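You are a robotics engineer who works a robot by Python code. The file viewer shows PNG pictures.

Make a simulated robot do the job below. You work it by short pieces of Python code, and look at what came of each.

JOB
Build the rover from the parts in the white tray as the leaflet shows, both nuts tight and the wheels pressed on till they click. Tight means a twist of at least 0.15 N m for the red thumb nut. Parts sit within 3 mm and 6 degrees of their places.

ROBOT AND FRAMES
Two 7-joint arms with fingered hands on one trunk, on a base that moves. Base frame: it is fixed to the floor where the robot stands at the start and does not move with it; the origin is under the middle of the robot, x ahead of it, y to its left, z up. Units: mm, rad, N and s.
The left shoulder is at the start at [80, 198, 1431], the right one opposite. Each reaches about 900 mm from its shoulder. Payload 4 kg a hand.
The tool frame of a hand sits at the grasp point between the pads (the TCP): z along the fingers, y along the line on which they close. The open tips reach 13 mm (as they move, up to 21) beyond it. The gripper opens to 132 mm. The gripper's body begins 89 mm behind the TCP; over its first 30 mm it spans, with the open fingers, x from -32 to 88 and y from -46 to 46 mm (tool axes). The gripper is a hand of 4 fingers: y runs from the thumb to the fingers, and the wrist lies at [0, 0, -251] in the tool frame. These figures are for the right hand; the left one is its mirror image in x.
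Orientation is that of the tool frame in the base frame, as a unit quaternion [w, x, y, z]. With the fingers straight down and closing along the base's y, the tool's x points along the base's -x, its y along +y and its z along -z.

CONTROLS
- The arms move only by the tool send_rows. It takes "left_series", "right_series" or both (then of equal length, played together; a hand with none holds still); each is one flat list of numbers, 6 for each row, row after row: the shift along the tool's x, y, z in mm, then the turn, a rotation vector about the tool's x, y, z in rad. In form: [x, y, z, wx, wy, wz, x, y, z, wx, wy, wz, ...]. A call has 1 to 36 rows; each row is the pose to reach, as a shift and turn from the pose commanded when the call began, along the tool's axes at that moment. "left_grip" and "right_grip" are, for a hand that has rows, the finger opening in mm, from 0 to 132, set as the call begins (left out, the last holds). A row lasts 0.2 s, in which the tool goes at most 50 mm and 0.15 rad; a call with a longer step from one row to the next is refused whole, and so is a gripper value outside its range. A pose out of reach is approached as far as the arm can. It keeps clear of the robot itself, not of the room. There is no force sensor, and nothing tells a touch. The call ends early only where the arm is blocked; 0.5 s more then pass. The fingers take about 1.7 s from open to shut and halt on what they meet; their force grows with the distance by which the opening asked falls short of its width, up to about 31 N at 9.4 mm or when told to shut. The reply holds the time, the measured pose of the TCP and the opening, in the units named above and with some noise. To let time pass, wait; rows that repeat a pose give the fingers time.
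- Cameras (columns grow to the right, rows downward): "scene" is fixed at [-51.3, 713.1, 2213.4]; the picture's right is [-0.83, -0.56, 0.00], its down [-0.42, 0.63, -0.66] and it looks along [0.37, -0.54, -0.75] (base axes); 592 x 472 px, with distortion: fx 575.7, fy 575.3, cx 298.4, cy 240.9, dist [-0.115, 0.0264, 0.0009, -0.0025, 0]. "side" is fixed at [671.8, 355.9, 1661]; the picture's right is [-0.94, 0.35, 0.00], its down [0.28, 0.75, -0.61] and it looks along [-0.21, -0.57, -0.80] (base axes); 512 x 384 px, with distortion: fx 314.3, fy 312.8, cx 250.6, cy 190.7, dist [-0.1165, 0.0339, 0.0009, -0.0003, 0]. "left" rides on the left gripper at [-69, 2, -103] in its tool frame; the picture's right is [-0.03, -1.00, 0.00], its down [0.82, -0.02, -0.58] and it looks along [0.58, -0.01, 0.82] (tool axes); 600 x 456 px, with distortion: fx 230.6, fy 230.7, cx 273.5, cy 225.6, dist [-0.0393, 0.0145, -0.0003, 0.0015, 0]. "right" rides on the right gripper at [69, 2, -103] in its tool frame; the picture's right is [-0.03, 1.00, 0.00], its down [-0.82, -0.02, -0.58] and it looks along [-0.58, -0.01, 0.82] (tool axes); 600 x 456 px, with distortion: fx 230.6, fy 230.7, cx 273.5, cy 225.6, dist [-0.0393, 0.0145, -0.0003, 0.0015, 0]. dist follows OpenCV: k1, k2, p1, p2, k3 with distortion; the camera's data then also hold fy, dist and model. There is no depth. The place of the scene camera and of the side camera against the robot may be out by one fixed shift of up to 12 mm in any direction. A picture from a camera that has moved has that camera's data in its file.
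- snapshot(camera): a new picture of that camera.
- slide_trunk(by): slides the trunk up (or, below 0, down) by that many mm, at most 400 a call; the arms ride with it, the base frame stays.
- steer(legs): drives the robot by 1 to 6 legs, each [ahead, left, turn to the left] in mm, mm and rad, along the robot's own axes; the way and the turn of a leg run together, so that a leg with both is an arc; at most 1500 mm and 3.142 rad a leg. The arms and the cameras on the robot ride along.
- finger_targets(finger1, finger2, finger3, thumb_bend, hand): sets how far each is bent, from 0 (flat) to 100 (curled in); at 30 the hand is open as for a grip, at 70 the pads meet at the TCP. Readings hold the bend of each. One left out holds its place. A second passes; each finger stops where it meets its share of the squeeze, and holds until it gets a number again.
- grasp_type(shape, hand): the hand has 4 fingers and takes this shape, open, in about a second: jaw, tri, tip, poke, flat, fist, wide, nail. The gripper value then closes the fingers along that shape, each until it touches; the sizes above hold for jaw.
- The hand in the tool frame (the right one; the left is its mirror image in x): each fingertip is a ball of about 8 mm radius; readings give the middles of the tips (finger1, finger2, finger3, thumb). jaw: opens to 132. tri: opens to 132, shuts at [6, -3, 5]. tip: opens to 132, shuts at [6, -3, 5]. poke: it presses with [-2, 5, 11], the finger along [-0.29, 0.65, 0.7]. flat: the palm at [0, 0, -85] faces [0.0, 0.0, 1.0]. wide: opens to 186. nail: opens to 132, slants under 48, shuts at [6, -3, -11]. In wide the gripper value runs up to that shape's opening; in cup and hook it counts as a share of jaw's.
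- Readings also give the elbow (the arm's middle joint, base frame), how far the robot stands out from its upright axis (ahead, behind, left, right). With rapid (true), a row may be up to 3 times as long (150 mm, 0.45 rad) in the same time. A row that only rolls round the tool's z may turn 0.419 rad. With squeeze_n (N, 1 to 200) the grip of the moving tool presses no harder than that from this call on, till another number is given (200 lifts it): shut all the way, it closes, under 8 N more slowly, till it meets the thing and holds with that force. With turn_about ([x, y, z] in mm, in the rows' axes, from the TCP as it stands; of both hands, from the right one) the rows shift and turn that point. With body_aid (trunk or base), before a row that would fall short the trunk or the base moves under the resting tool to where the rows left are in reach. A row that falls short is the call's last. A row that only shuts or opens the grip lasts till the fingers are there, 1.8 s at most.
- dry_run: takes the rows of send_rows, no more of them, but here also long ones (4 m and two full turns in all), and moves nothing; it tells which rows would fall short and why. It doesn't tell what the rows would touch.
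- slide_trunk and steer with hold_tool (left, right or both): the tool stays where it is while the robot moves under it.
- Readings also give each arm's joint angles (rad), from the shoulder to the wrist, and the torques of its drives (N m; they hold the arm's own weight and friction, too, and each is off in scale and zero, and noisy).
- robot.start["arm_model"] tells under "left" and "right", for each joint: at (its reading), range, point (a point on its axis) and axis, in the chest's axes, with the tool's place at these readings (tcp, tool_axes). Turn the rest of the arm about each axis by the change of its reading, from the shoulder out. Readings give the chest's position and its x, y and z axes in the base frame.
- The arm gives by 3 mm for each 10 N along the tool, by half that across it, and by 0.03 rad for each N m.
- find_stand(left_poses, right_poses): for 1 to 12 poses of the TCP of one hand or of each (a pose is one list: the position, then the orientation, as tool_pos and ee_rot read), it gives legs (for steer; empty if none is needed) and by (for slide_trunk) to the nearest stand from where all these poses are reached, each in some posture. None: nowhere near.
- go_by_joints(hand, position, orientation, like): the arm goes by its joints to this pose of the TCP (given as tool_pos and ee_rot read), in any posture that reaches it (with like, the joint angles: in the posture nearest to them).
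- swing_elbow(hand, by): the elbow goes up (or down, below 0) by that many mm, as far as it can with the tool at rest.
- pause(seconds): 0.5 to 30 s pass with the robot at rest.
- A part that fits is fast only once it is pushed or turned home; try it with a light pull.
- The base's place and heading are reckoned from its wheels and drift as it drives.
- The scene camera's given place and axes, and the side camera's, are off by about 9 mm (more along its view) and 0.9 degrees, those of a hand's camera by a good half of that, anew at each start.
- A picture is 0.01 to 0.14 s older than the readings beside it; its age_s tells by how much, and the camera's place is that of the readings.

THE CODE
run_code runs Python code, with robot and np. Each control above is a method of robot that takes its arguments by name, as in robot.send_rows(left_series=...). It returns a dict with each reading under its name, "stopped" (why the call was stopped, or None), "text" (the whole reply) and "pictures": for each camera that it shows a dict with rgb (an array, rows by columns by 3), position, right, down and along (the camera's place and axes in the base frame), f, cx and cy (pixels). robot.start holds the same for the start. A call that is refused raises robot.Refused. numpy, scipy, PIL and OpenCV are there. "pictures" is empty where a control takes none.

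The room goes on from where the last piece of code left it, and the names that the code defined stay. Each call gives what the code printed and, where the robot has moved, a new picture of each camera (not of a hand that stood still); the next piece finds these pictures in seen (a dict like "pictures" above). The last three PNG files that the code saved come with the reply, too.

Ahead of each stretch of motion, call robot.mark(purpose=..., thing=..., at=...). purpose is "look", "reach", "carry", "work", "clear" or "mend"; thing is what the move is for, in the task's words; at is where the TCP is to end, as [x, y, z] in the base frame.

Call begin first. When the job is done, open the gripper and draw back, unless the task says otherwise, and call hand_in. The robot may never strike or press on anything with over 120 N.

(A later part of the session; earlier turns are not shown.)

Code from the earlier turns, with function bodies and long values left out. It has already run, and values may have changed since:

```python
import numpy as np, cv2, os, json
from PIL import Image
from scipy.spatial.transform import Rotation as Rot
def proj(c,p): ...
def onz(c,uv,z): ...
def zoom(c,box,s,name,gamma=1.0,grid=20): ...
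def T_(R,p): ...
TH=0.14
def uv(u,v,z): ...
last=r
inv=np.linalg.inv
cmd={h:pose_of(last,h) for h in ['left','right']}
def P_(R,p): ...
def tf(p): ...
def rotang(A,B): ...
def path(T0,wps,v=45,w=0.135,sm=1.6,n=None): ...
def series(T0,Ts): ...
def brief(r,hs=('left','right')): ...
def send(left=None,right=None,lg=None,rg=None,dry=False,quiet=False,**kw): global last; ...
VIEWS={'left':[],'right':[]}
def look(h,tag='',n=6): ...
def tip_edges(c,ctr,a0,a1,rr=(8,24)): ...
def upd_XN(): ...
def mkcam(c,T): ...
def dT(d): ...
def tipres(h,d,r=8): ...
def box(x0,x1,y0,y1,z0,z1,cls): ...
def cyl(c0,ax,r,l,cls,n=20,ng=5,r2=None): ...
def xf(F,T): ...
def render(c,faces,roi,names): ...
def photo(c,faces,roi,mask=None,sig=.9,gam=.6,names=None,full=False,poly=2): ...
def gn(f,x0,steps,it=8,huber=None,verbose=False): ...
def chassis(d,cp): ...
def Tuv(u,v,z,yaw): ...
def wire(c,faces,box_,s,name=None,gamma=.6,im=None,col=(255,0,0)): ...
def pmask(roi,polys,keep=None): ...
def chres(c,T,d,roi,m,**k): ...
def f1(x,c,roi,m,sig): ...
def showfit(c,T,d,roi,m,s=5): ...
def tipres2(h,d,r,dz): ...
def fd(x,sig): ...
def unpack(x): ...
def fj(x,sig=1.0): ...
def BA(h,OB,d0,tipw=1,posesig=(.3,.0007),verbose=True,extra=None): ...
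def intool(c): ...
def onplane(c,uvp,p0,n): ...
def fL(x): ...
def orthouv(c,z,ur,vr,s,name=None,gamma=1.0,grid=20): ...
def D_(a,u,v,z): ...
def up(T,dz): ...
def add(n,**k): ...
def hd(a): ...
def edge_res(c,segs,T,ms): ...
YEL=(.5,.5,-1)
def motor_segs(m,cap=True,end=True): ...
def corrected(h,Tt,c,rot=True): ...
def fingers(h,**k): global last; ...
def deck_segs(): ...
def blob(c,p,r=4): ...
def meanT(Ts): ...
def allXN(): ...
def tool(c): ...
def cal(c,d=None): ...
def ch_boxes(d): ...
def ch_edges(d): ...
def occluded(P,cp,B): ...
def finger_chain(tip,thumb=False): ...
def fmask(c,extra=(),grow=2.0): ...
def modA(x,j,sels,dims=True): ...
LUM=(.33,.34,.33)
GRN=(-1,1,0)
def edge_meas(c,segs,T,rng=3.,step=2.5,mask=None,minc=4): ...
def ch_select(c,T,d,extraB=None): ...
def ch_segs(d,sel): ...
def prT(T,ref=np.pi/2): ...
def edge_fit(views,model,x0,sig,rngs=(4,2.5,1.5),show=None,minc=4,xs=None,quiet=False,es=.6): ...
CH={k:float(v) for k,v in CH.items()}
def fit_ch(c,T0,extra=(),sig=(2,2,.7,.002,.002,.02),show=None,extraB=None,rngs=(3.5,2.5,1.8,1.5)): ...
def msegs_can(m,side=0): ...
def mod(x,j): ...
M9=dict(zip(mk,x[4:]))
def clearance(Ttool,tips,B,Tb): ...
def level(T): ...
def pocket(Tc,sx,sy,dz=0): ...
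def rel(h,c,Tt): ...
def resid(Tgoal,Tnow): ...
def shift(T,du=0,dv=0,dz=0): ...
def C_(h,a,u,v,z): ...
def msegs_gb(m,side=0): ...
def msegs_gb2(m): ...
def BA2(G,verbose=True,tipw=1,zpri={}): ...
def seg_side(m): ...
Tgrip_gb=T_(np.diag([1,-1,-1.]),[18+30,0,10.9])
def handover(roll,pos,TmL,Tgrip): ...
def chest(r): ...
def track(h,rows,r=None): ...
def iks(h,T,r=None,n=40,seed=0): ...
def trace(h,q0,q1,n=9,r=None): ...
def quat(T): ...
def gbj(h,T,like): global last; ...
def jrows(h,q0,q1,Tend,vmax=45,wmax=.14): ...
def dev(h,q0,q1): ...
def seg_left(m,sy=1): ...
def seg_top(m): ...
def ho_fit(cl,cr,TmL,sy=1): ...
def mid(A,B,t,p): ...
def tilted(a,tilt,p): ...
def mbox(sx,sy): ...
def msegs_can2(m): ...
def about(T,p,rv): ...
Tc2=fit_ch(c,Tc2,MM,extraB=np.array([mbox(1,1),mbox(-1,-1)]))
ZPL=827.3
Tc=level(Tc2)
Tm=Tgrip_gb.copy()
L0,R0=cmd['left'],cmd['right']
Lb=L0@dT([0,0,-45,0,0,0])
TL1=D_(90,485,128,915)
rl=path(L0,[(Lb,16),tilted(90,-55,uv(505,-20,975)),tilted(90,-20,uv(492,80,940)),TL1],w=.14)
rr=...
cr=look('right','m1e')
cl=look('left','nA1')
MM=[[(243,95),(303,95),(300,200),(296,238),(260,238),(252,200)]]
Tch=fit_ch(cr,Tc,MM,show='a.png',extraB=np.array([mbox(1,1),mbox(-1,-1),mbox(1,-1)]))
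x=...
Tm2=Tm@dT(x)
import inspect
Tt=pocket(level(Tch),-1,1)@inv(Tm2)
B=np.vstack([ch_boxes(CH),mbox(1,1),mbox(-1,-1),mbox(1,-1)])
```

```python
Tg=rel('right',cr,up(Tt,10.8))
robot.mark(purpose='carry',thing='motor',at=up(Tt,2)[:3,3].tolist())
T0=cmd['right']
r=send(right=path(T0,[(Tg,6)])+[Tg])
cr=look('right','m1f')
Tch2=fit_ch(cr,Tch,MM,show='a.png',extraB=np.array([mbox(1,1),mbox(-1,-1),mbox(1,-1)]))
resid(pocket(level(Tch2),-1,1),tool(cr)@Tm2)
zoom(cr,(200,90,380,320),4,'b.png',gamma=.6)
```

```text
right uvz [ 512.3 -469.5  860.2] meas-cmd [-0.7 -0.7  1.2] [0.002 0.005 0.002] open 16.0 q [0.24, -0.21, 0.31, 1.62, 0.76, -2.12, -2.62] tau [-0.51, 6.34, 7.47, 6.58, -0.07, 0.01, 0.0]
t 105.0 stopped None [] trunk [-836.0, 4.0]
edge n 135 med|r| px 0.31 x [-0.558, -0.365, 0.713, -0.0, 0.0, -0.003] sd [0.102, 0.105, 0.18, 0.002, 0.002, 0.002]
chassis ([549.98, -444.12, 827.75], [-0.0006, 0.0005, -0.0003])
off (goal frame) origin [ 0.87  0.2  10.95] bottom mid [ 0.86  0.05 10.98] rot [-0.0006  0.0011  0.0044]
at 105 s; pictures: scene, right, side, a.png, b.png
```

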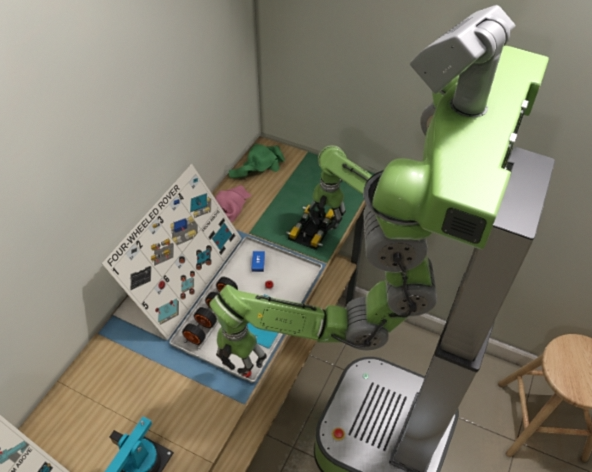

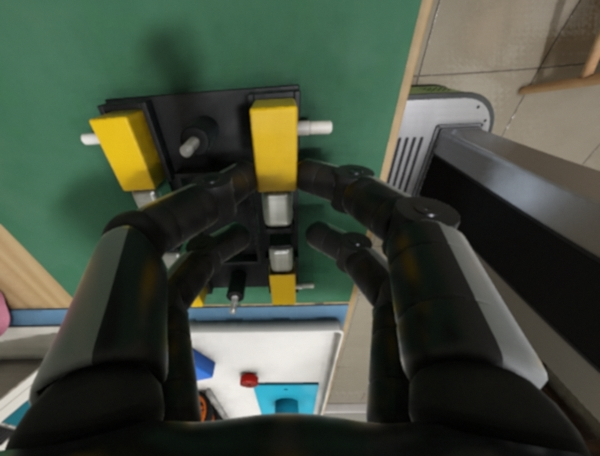

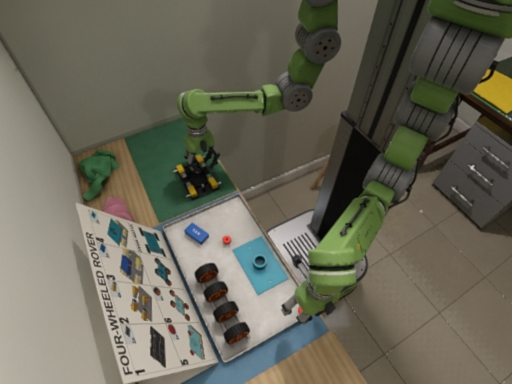

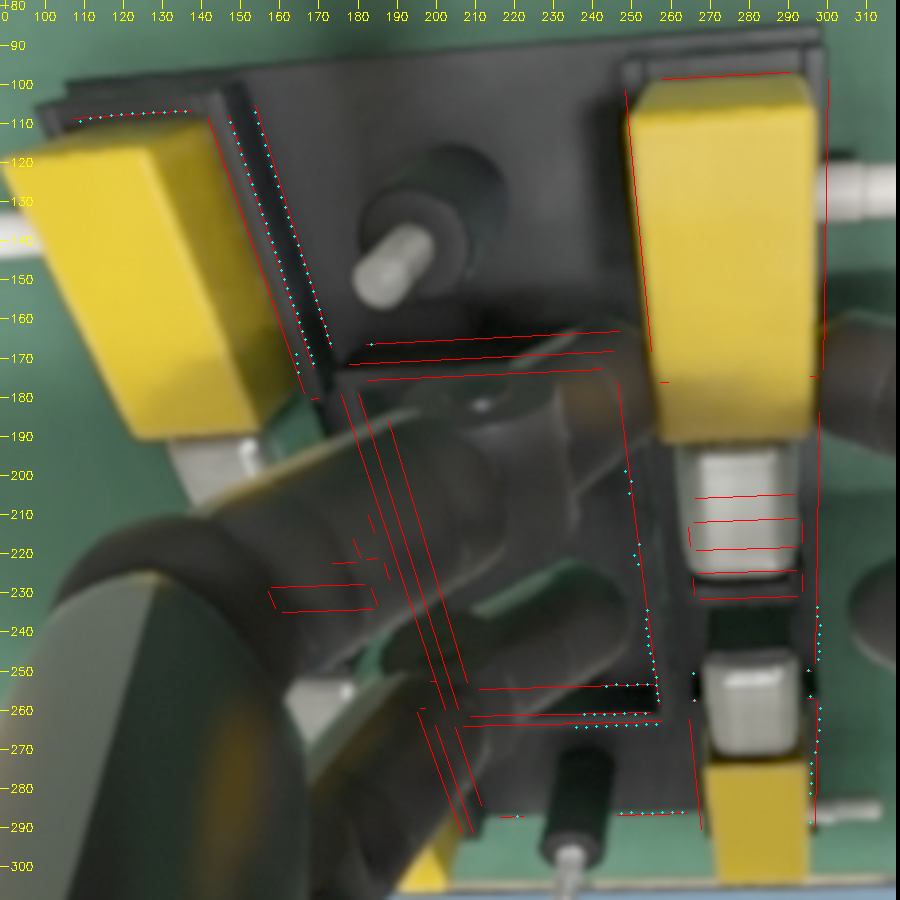

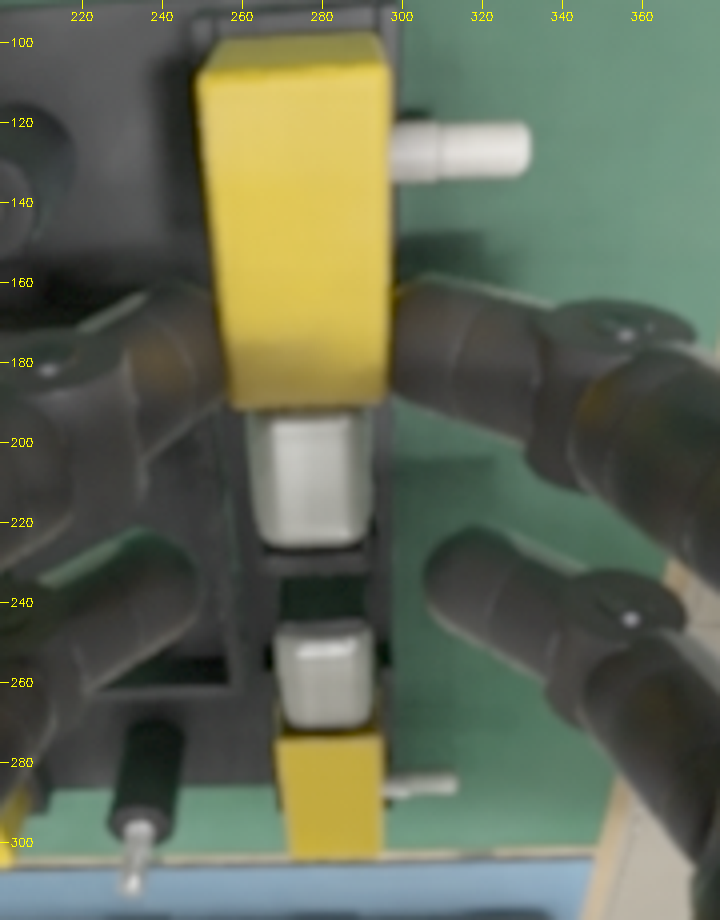

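```python
def overlay(c,box,s,segsT,name,gamma=.5,stretch=None):
    cc=cal(c) if 'h' in c else c
    d=dict(cc)
    if stretch: d['rgb']=np.clip((cc['rgb'].astype(float)-stretch[0])/(stretch[1]-stretch[0])*255,0,255).astype(np.uint8)
    im=zoom(d,box,s,None,gamma=gamma,grid=10)
    for segs,T,col in segsT:
        for sg in segs:
            pp=proj(cc,np.array(sg[:2],float)@T[:3,:3].T+T[:3,3])
            cv2.line(im,tuple(np.int32((pp[0]-box[:2]+.5)*s)),tuple(np.int32((pp[1]-box[:2]+.5)*s)),col,1)
    if name: Image.fromarray(im).save(name)
    return im
def boxsegs(b,top=True):
    x0,x1,y0,y1,z0,z1=b; S=[]
    for z in ([z1] if top else [z0,z1]):
        P=[(x0,y0,z),(x1,y0,z),(x1,y1,z),(x0,y1,z)]; S+=[(P[i],P[(i+1)%4]) for i in range(4)]
    return S
S=sum([boxsegs(b) for b in ch_boxes(CH)],[])
i1=overlay(cr,(235,75,315,135),9,[(S,Tch2,(255,0,0))],None,gamma=.8,stretch=(10,110))
i2=overlay(cr,(235,75,315,135),9,[],None,gamma=.8,stretch=(10,110))
Image.fromarray(np.hstack([i1,i2])).save('a.png')
```

```text
at 105 s; pictures: a.png
```

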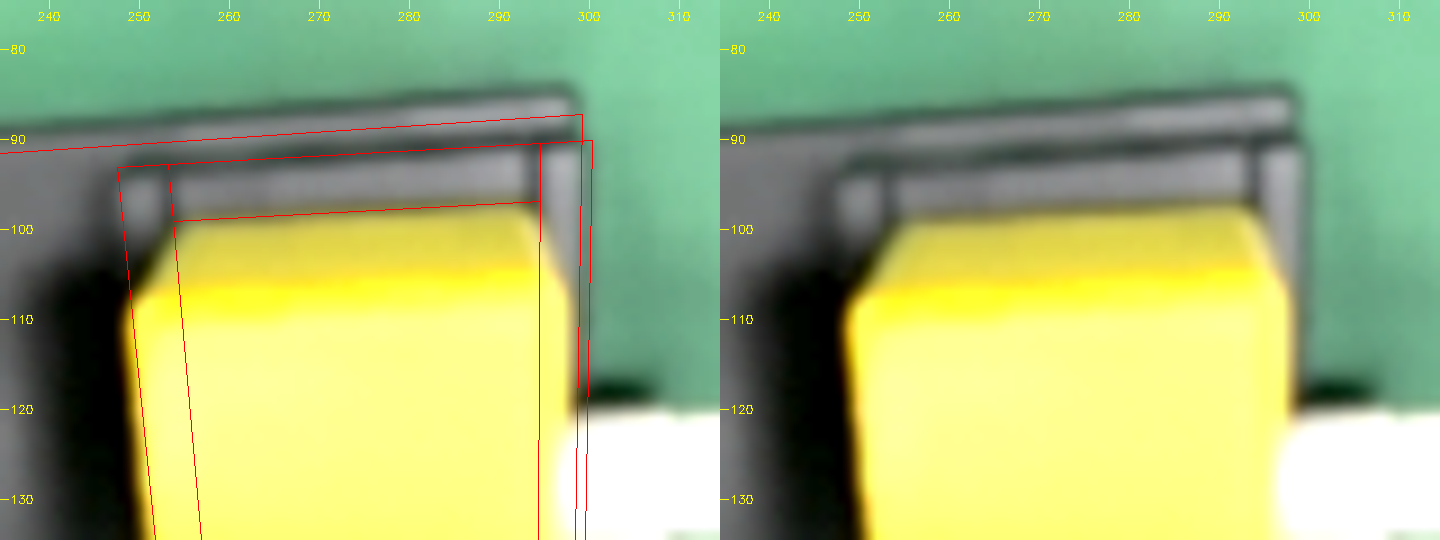

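```python
Tch=Tch2
Tt=pocket(level(Tch),-1,1)@inv(Tm2)
Tt=shift(Tt,uv(0.15,0,0)) if False else T_(Tt[:3,:3],Tt[:3,3]+0.15*np.array([np.cos(TH),np.sin(TH),0]))
Ta=rel('right',cr,up(Tt,9.6)); Tb=rel('right',cr,up(Tt,2.6))
T0=cmd['right']
r=send(right=[Ta,Ta,up(Tb,4.5),up(Tb,2),Tb,Tb])
cr=look('right','m1g')
Tch2=fit_ch(cr,Tch,MM,extraB=np.array([mbox(1,1),mbox(-1,-1),mbox(1,-1)]))
resid(pocket(level(Tch2),-1,1),tool(cr)@Tm2)
zoom(cr,(200,70,380,300),4,'b.png',gamma=.6)
print(last['right_fingertips'])
```

```text
right uvz [ 511.7 -468.4  850.2] meas-cmd [-1.5 -0.5 -0.4] [0.003 0.005 0.006] open 15.9 q [0.23, -0.2, 0.29, 1.6, 0.74, -2.08, -2.64] tau [-1.02, 6.54, 7.48, 6.24, -0.07, 0.15, -0.03]
t 106.3 stopped None [] trunk [-836.0, 4.0]
edge n 156 med|r| px 0.34 x [0.429, 0.693, -0.994, 0.0, 0.0, 0.002] sd [0.088, 0.073, 0.138, 0.002, 0.002, 0.002]
chassis ([549.29, -443.7, 826.76], [-0.0005, 0.0006, 0.002])
off (goal frame) origin [-0.51  0.64  2.55] bottom mid [-0.5   0.58  2.53] rot [-0.0008 -0.0008  0.0016]
[[17.7, 15.0, 5.4], [-17.9, 23.7, 4.8], [-18.6, -23.7, 4.4], [18.0, -15.6, 5.0]]
at 106 s; pictures: scene, right, side, b.png
```

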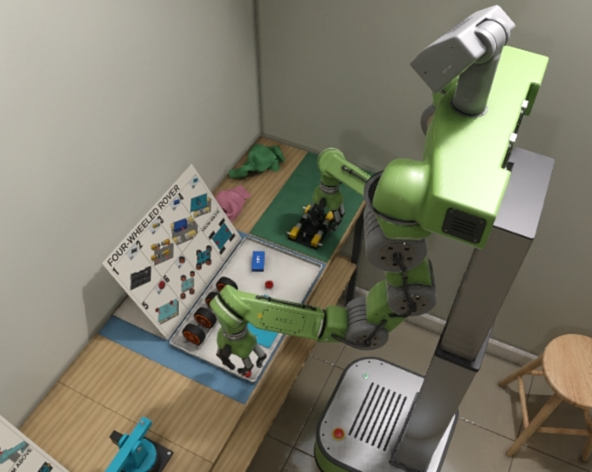

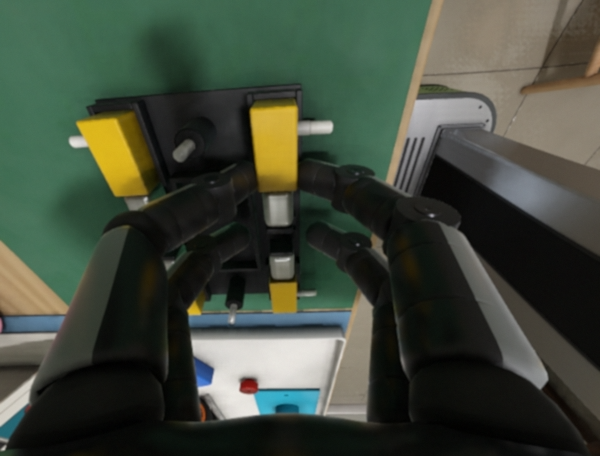

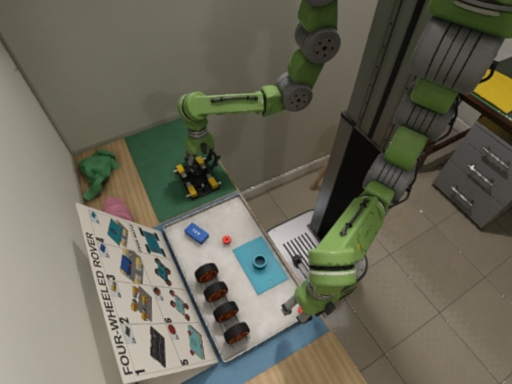

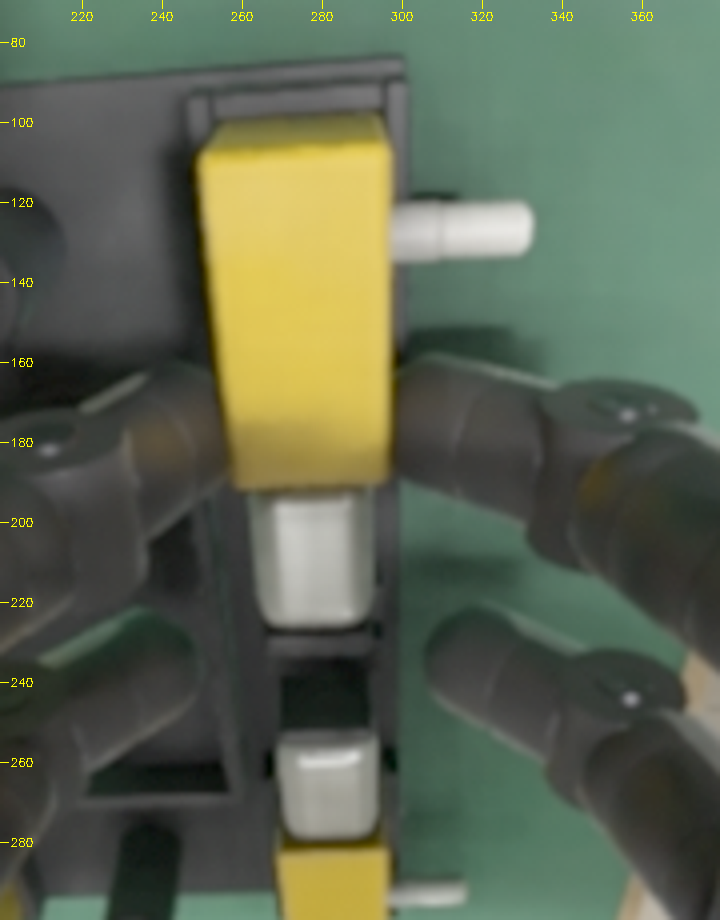

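```python
Tch=Tch2
T0=cmd['right']
robot.mark(purpose='clear',thing='motor',at=up(T0,50)[:3,3].tolist())
r=send(right=[T0,T0]+path(T0,[(up(T0,16),8),(up(T0,55),20)]),rg=31)
c1=look('right','m1done')
zoom(c1,(130,90,380,320),4,'a.png',gamma=.6)
def pinch_pose(a,u,v,z,x=18.): 
    T=D_(a,u,v,z); return T@T_(np.eye(3),[-x,0,0])
Tbg=pinch_pose(291,638.5,-234.5,847-5.5+5.3)
Th=up(Tbg,45)
T0=cmd['right']
rows=path(T0,[up(Tbg,75),(Th,25)])
send(right=rows,dry=True)
print(len(rows),tf(Th[:3,3]))
```

```text
right uvz [ 513.3 -468.3  906.1] meas-cmd [ 0.1 -0.4  0.5] [-0.001 -0.003 -0.002] open 30.1 q [0.23, -0.24, 0.39, 1.71, 0.9, -2.35, -2.46] tau [-0.53, 7.06, 7.6, 5.82, 0.03, -0.14, 0.01]
t 108.3 stopped None [] trunk [-836.0, 4.0]
every row is in reach
right fingertips at the last pose, as now bent (base frame): [[645.0, -154.0, 887.0], [626.0, -123.0, 887.0], [668.0, -100.0, 887.0], [685.0, -132.0, 886.0]]
9 [ 632.04937691 -217.69555232  891.8       ]
at 108 s; pictures: scene, right, side, a.png
```

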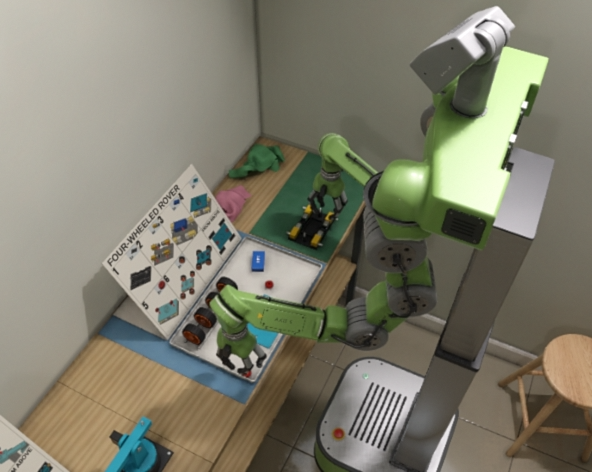

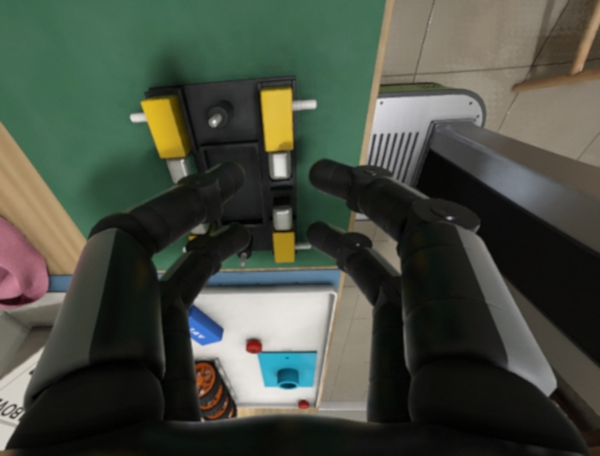

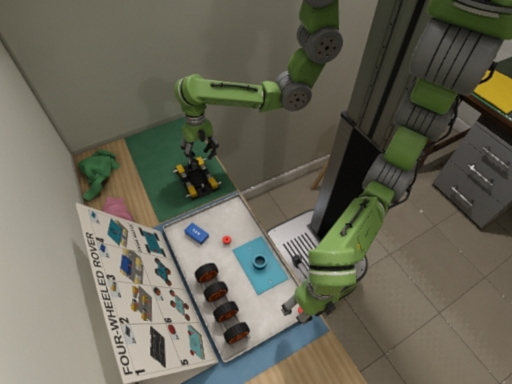

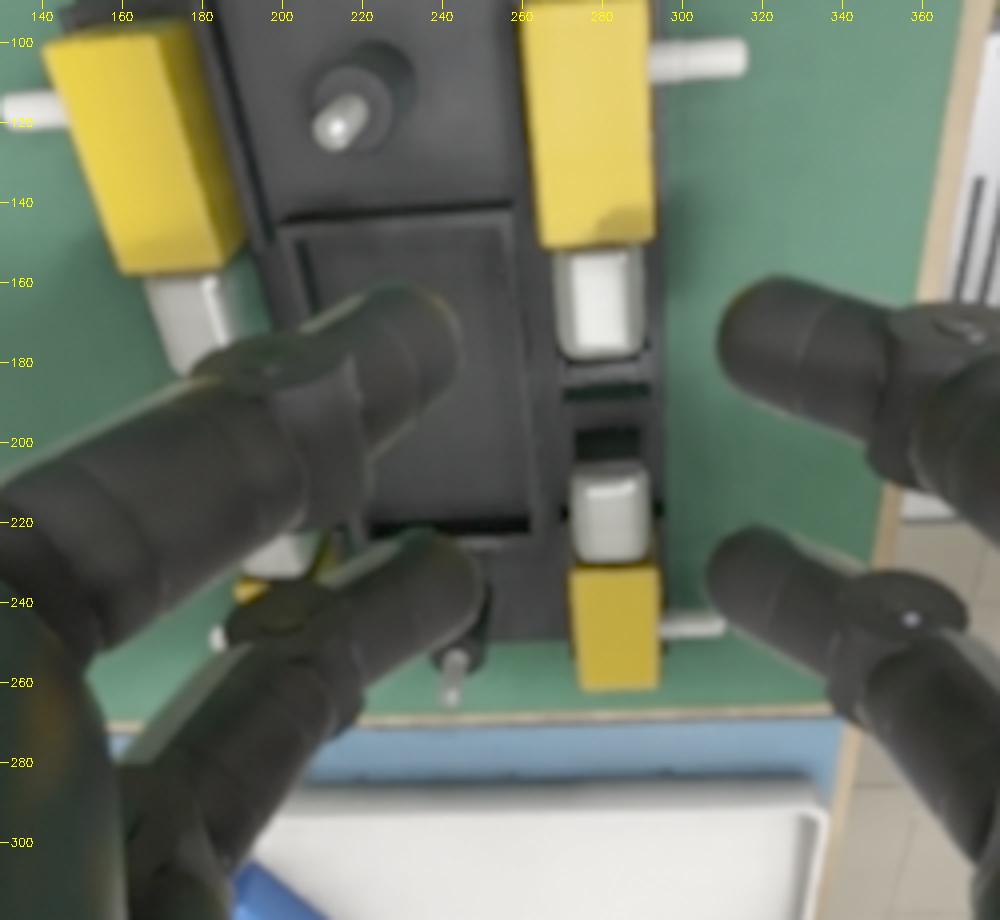

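```python
robot.mark(purpose='reach',thing='battery',at=Tbg[:3,3].tolist())
r=send(right=rows,rg=106)
cr=look('right','bat1')
zoom(cr,(170,90,390,290),4,'a.png',gamma=.8)
print(last['right_fingertips'],last['right_bend'])
print([ (c['tag']) for c in VIEWS['right']]); print([ (c['tag']) for c in VIEWS['left']])
```

```text
right uvz [ 630.4 -217.7  890.5] meas-cmd [-1.7 -0.  -1.3] [-0.003  0.005 -0.004] open 104.4 q [-0.39, 0.3, 0.25, 1.14, 0.71, -2.1, -2.4] tau [-0.43, 13.76, 9.52, 6.39, -0.16, -0.03, -0.08]
t 110.6 stopped None [] trunk [-836.0, 4.0]
[[17.9, 60.4, 5.6], [-18.2, 61.1, 5.1], [-17.0, -60.5, 6.7], [17.8, -61.7, 5.4]] [38.0, 38.0, 38.0, 39.0]
['start', 'stand', 'ch1', 'ch2', 'ch3', 'ch4', 'ch5', 'm4a', 'm4b', 'm4c', 'm4d', 'm4e', 'm4f', 'm4g', 'm4h', 'm3a', 'm3b', 'm3c', 'm3d', 'm3e', 'm3f', 'm3g', 'm3h', 'ov1', 'ho1', 'ho2', 'ho3', 'm2e', 'm2f', 'm2g', 'm2h', 'm2i', 'm2j', 'ho4', 'ho5', 'ho6', 'm1e', 'm1f', 'm1g', 'm1done', 'bat1']
['start', 'stand', 'm2a', 'm2b', 'm2c', 'm2d', 'leaf', 'ho1', 'ho2', 'm1a', 'm1b', 'ho4', 'ho5', 'nA1']
at 111 s; pictures: scene, right, side, a.png
```

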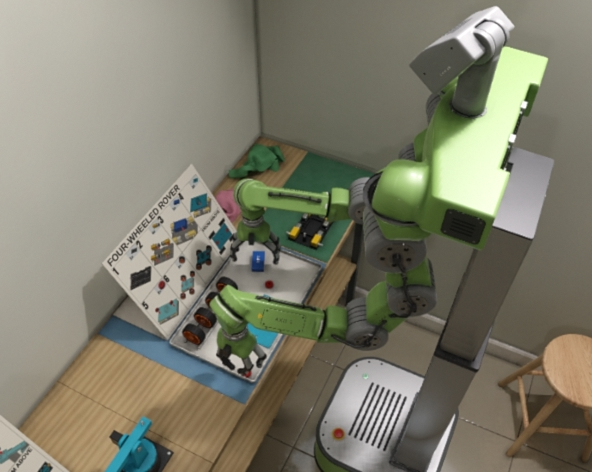

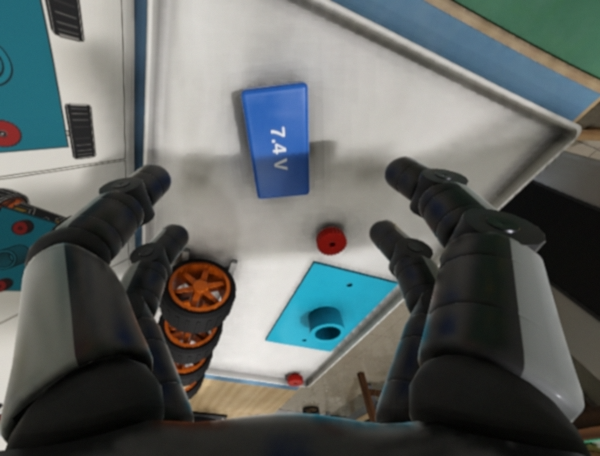

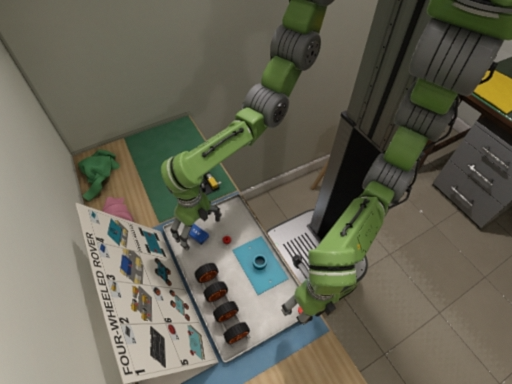

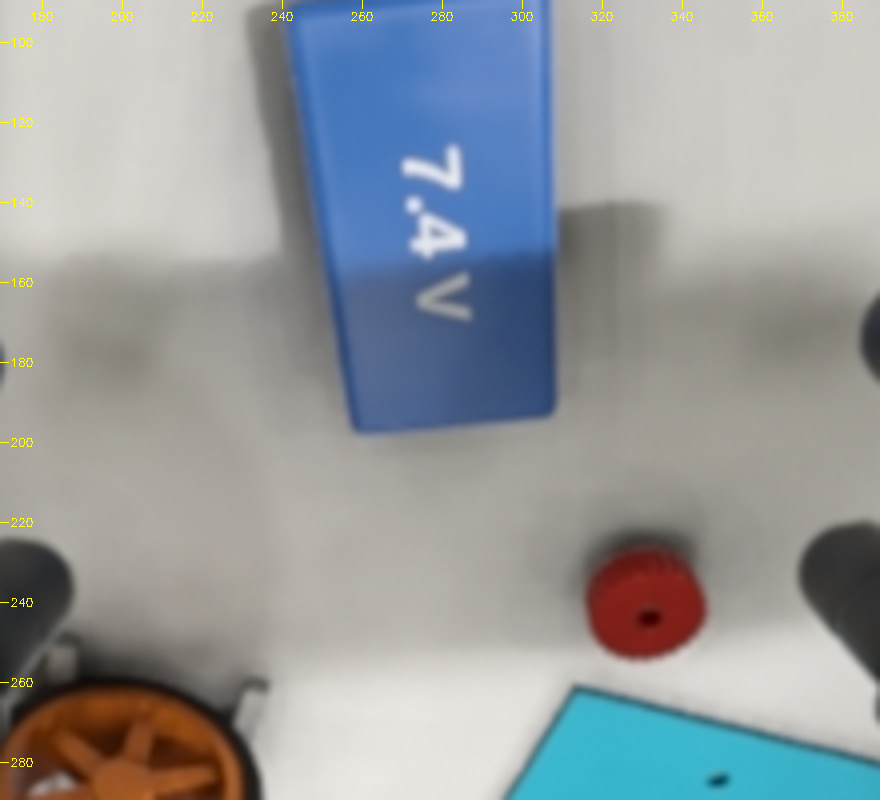

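```python
print(LUM,GRN,YEL)
cf=[c for c in VIEWS['left'] if c['tag']=='leaf'][0]
zoom(cf,(0,0,600,456),2.2,'a.png',grid=0)
cc=cal(cr)
print([tf(onz(cc,p,847)).round(1) for p in [(241.5,91),(307.5,86),(308.3,193.5),(257.5,198.3)]])
```

```text
(0.33, 0.34, 0.33) (-1, 1, 0) (0.5, 0.5, -1)
[array([ 665.1, -259.3,  847. ]), array([ 631.3, -273.6,  847. ]), array([ 603.5, -212.8,  847. ]), array([ 636.7, -197.2,  847. ])]
at 111 s; pictures: a.png
```

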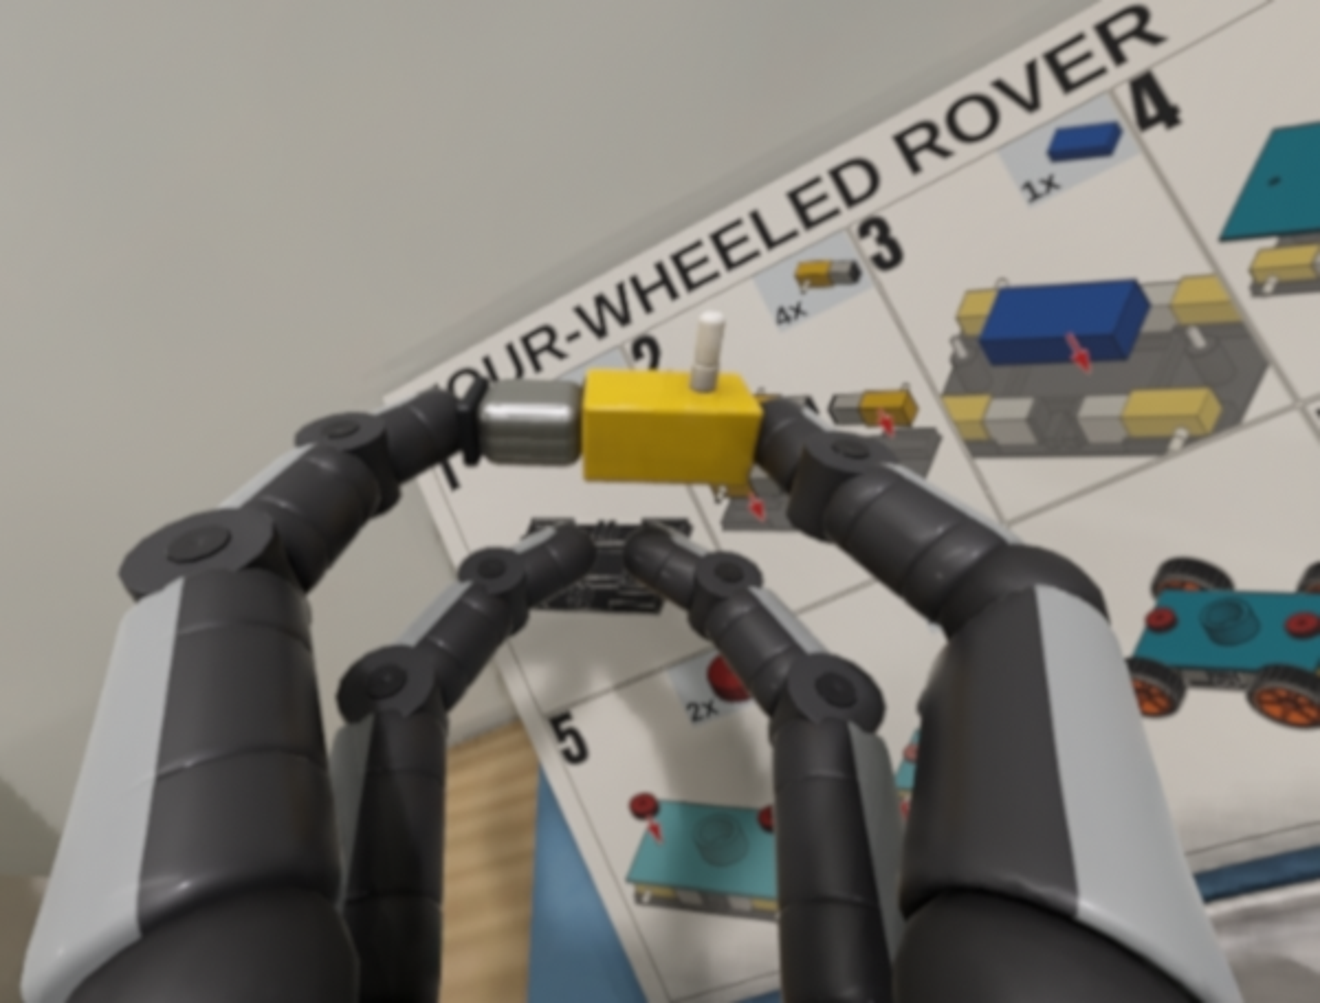

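```python
BLU=(-1,0,1)
def bsegs(L,W,H,near=True):
    l,w=L/2,W/2; m=2.5
    S=[((-l+m,w,H-.5),(l-m,w,H-.5),BLU,(0,-1,0)),((-l+m,-w,H-.5),(l-m,-w,H-.5),BLU,(0,1,0)),((-l+.5,-w+m,H-.3),(-l+.5,w-m,H-.3),BLU,(1,0,0))]
    if near: S+=[((l-.3,-w+m,.5),(l-.3,w-m,.5),BLU,(0,0,1))]
    return S
Tb0=T_(Rot.from_euler('z',TH+np.radians(293.5)).as_matrix(),uv(634.2,-235.7,827.8))
x=edge_fit([(cc,fmask(cr))],lambda y,j:(bsegs(y[3],y[4],19.),Tb0@dT([y[0],y[1],0,0,0,y[2]])),[0,0,0,68,36],[3,3,.1,3,3],show='a.png')
Tbat=Tb0@dT([x[0],x[1],0,0,0,x[2]]); print(tf(Tbat[:3,3]),np.degrees(hd(Tbat)-TH) if True else 0); BL,BW=x[3],x[4]
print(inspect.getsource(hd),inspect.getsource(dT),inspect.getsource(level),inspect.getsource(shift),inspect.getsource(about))
```

```text
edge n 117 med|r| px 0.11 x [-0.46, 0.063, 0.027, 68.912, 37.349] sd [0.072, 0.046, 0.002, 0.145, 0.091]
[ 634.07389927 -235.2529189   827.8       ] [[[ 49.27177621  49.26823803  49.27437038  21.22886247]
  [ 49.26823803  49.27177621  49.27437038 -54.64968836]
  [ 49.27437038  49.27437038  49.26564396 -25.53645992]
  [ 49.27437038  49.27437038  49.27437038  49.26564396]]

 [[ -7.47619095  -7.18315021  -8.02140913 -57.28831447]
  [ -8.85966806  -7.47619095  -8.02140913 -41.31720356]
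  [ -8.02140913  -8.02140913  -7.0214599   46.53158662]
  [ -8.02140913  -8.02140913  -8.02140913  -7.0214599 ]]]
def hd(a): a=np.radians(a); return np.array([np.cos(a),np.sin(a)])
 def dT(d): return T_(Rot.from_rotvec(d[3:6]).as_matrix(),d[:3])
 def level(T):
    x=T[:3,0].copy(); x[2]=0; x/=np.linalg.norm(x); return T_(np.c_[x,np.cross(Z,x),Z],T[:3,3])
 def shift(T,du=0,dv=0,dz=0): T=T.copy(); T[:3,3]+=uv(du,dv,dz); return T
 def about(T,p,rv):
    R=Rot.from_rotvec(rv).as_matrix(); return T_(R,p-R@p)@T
at 111 s; pictures: a.png
```

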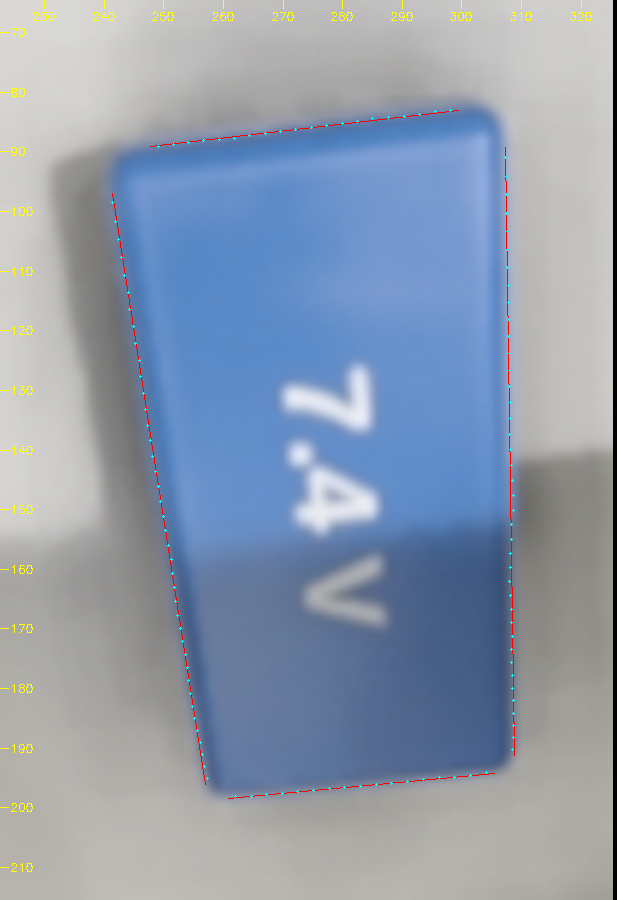

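```python
def head(T): return (np.degrees(np.arctan2(T[1,0],T[0,0])-TH))%360
pb=tf(Tbat[:3,3]); ab=head(Tbat); print(pb,ab)
Tbg=pinch_pose(ab,pb[0],pb[1],847-5.8+5.5,x=17.85)
Tg=rel('right',cr,Tbg); T0=cmd['right']
r=send(right=path(T0,[(up(Tg,18),18),(Tg,10)]))
c2=look('right','bat2')
x2=edge_fit([(cal(cr),fmask(cr)),(cal(c2),fmask(c2))],lambda y,j:(bsegs(y[3],y[4],19.+y[5]),Tbat@dT([y[0],y[1],0,0,0,y[2]])),[0,0,0,BL,BW,0],[3,3,.1,3,3,2],show='a.png')
E=inv(tool(c2))@Tbat@dT([x2[0],x2[1],0,0,0,x2[2]]); print(E.round(3))
```

```text
[ 634.07389927 -235.2529189   827.8       ] 295.0187276569259
right uvz [ 630.  -218.6  848.4] meas-cmd [1.2 0.4 1. ] [-0.005  0.002 -0.002] open 104.4 q [-0.39, 0.34, 0.16, 1.07, 0.61, -1.9, -2.58] tau [-0.41, 13.34, 9.6, 6.39, -0.07, -0.06, -0.03]
t 112.1 stopped None [] trunk [-836.0, 4.0]
edge n 206 med|r| px 0.13 x [-0.145, 1.302, 0.002, 69.311, 37.902, -0.573] sd [0.212, 0.035, 0.002, 0.423, 0.228, 0.609]
[[ 1.0000e+00  0.0000e+00  3.0000e-03  1.6035e+01]
 [ 0.0000e+00 -1.0000e+00 -1.0000e-03  1.6450e+00]
 [ 3.0000e-03  1.0000e-03 -1.0000e+00  2.0175e+01]
 [ 0.0000e+00  0.0000e+00  0.0000e+00  1.0000e+00]]
at 112 s; pictures: scene, right, side, a.png
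```

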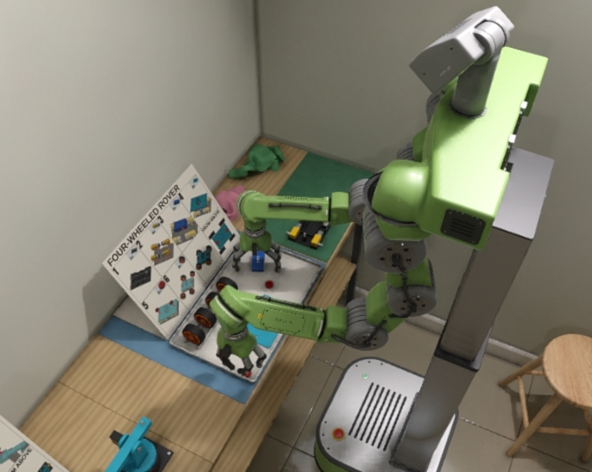

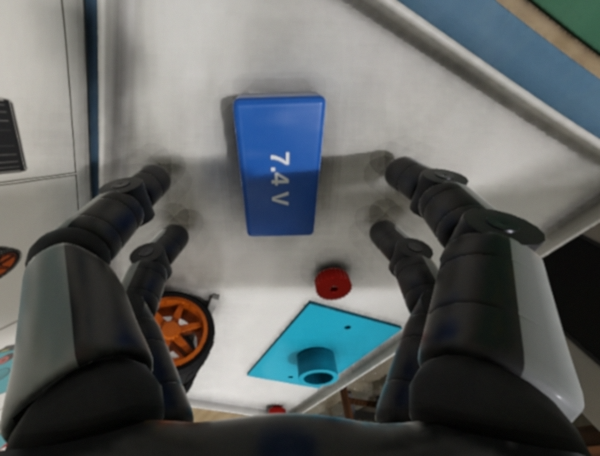

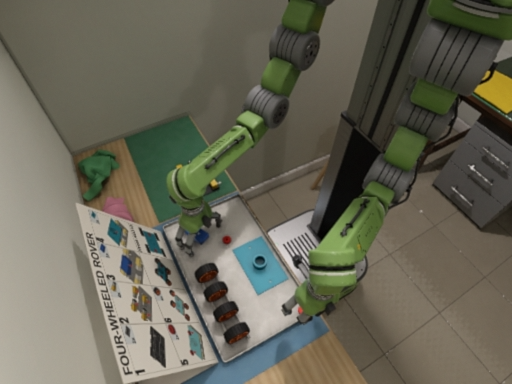

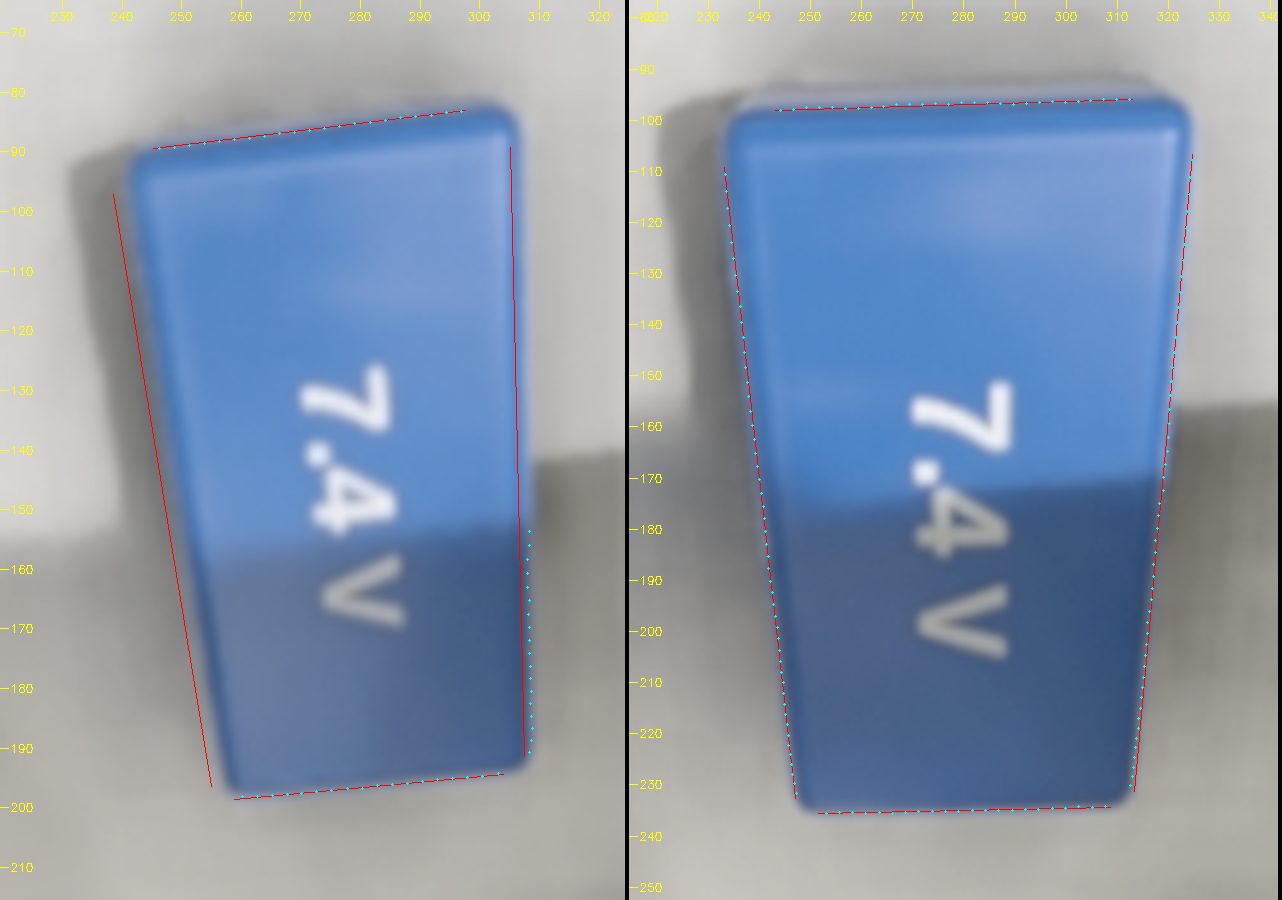

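```python
Tg=cmd['right']@T_(np.eye(3),[-1.6,1.2,1.3])
r=send(right=[Tg],quiet=True)
fingers('right',finger1=68,thumb_bend=60)
c3=look('right','bat3')
ct=intool(c3)
E0=T_(np.diag([1.,-1,-1]),[17.8,0,19])
x3=edge_fit([(ct,fmask(c3))],lambda y,j:(bsegs(69.2,37.6,18.6),E0@dT([y[0],y[1],y[3],0,0,y[2]])),[0,0,0,0],[3,3,.1,2],show='a.png')
Eb=E0@dT([x3[0],x3[1],x3[3],0,0,x3[2]]); print(Eb.round(3))
```

```text
right uvz [ 626.3 -217.6  844.8] meas-cmd [-0.7  0.5 -1.3] [-0.005  0.002 -0.002] open 45.6 q [-0.39, 0.33, 0.16, 1.08, 0.61, -1.9, -2.58] tau [-0.68, 13.91, 9.19, 5.83, -0.08, -0.14, -0.05]
t 114.0 stopped None [] trunk [-836.0, 4.0]
[[18.3, 35.5, 6.9], [-18.2, 61.1, 5.1], [-17.0, -60.5, 6.7], [18.4, -24.8, 5.7]] [53.0, 38.0, 38.0, 60.0]
edge n 142 med|r| px 0.12 x [0.678, -1.345, 0.002, 0.603] sd [0.051, 0.035, 0.002, 0.117]
[[ 1.0000e+00 -2.0000e-03  0.0000e+00  1.8478e+01]
 [-2.0000e-03 -1.0000e+00  0.0000e+00  1.3450e+00]
 [ 0.0000e+00  0.0000e+00 -1.0000e+00  1.8397e+01]
 [ 0.0000e+00  0.0000e+00  0.0000e+00  1.0000e+00]]
at 114 s; pictures: scene, right, side, a.png
```

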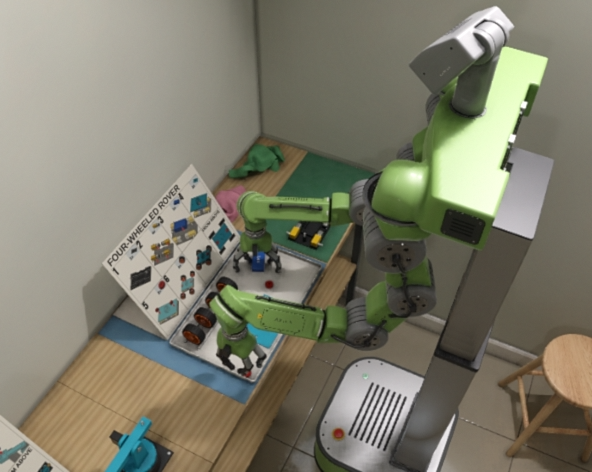

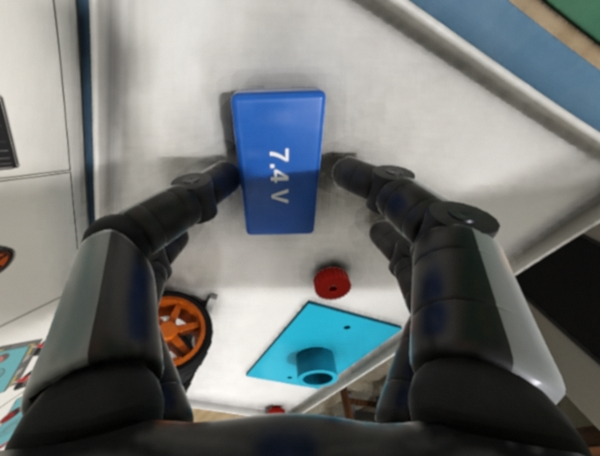

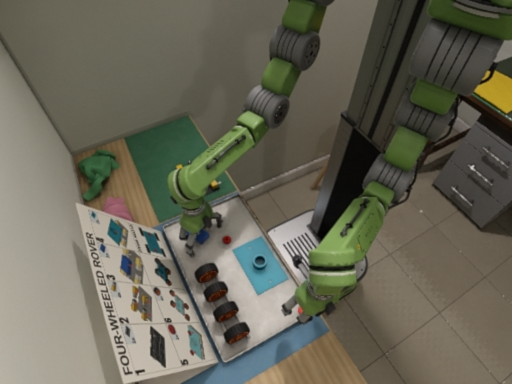

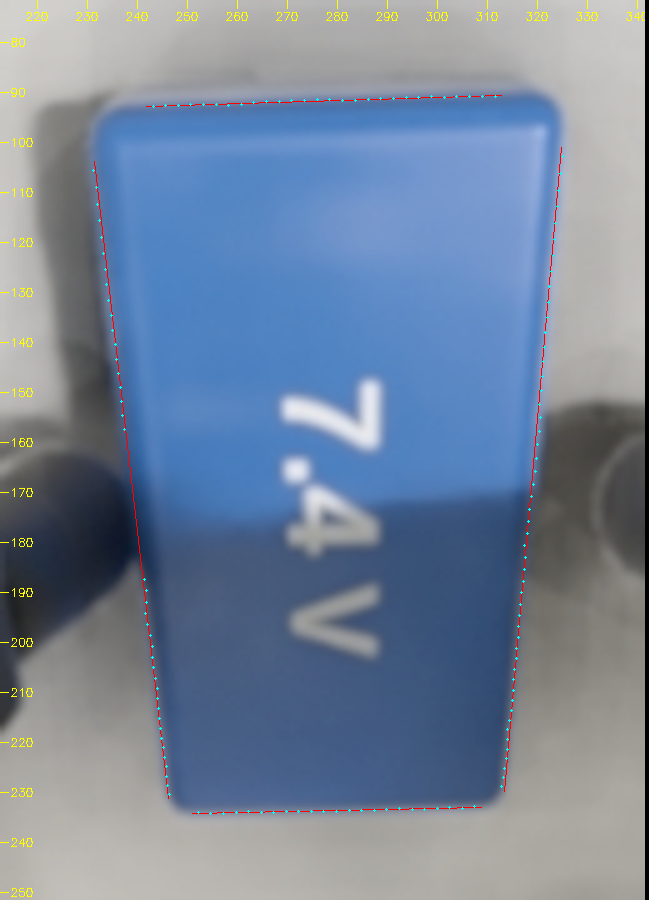

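```python
s=robot.snapshot(camera='right'); print(s.keys()); print(s['text'][:1500])
zoom(s['pictures']['right'],(170,90,390,290),4,'a.png',gamma=.8)
```

```text
dict_keys(['stopped', 'text', 'taken', 'pictures'])
taken
at 114 s; pictures: a.png
```

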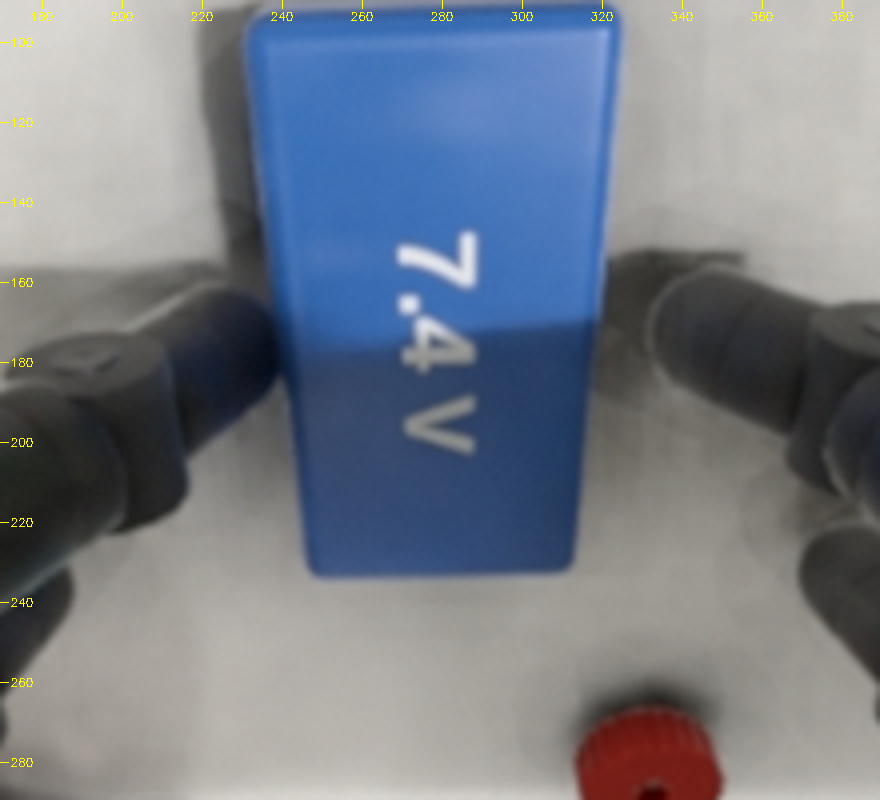

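```python
fingers('right',finger1=68,thumb_bend=60)
print(last['text'][-900:])
c3=look('right','bat3')
ct=intool(c3)
x3=edge_fit([(ct,fmask(c3))],lambda y,j:(bsegs(69.2,37.6,18.6),E0@dT([y[0],y[1],y[3],0,0,y[2]])),[0,0,0,0],[3,3,.1,2],show='a.png')
Eb=E0@dT([x3[0],x3[1],x3[3],0,0,x3[2]]); print(Eb.round(3))
```

```text
right uvz [ 626.3 -217.5  845. ] meas-cmd [-0.7  0.6 -1.1] [-0.005  0.002 -0.002] open 36.3 q [-0.39, 0.33, 0.16, 1.07, 0.61, -1.9, -2.58] tau [-0.51, 13.78, 9.0, 5.58, -0.1, -0.12, -0.04]
t 115.2 stopped None [] trunk [-836.0, 4.0]
[[18.3, 26.8, 7.0], [-18.2, 61.1, 5.1], [-17.0, -60.5, 6.7], [19.1, -24.2, 5.3]] [58.0, 38.0, 38.0, 60.0]
 [18.3, -12.4, 4.9], [-18.4, -46.5, 4.5]]
left_joint angles: [0.422, -0.339, 0.59, 1.614, 0.895, -2.377, 0.466]
left_joint torques: [0.08, 6.4, 9.33, 6.98, -0.01, -0.05, -0.14]
left_elbow: [204.0, 31.7, 1112.7]
right_tool_pos: [650.5, -128.0, 845.0]
right_ee_rot: [0.0, 0.88, -0.476, 0.001]
right_opening: 36.3
right_shape: fingers
right_bend: [58.0, 38.0, 38.0, 60.0]
right_fingertips: [[18.3, 26.8, 7.0], [-18.2, 61.1, 5.1], [-17.0, -60.5, 6.7], [19.1, -24.2, 5.3]]
right_joint angles: [-0.393, 0.332, 0.161, 1.073, 0.607, -1.899, -2.576]
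right_joint torques: [-0.51, 13.78, 9.0, 5.58, -0.1, -0.12, -0.04]
right_elbow: [388.4, -283.2, 1136.2]
trunk travel left (down, up): [-836.0, 4.0]
robot x, y, heading: [135.6, -186.3, 0.145]
stands out: [587.0, 275.0, 390.0, 285.0]
chest position: [141.0, -183.1, 1425.9]
chest axes: [[0.99, 0.1409, -0.0019], [-0.1409, 0.99, -0.0008], [0.0018, 0.0011, 1.0]]
edge n 128 med|r| px 0.13 x [1.1, -1.694, -0.007, 0.407] sd [0.052, 0.039, 0.002, 0.124]
[[ 1.0000e+00  7.0000e-03  0.0000e+00  1.8900e+01]
 [ 7.0000e-03 -1.0000e+00  0.0000e+00  1.6940e+00]
 [ 0.0000e+00  0.0000e+00 -1.0000e+00  1.8593e+01]
 [ 0.0000e+00  0.0000e+00  0.0000e+00  1.0000e+00]]
at 115 s; pictures: scene, right, side, a.png
```

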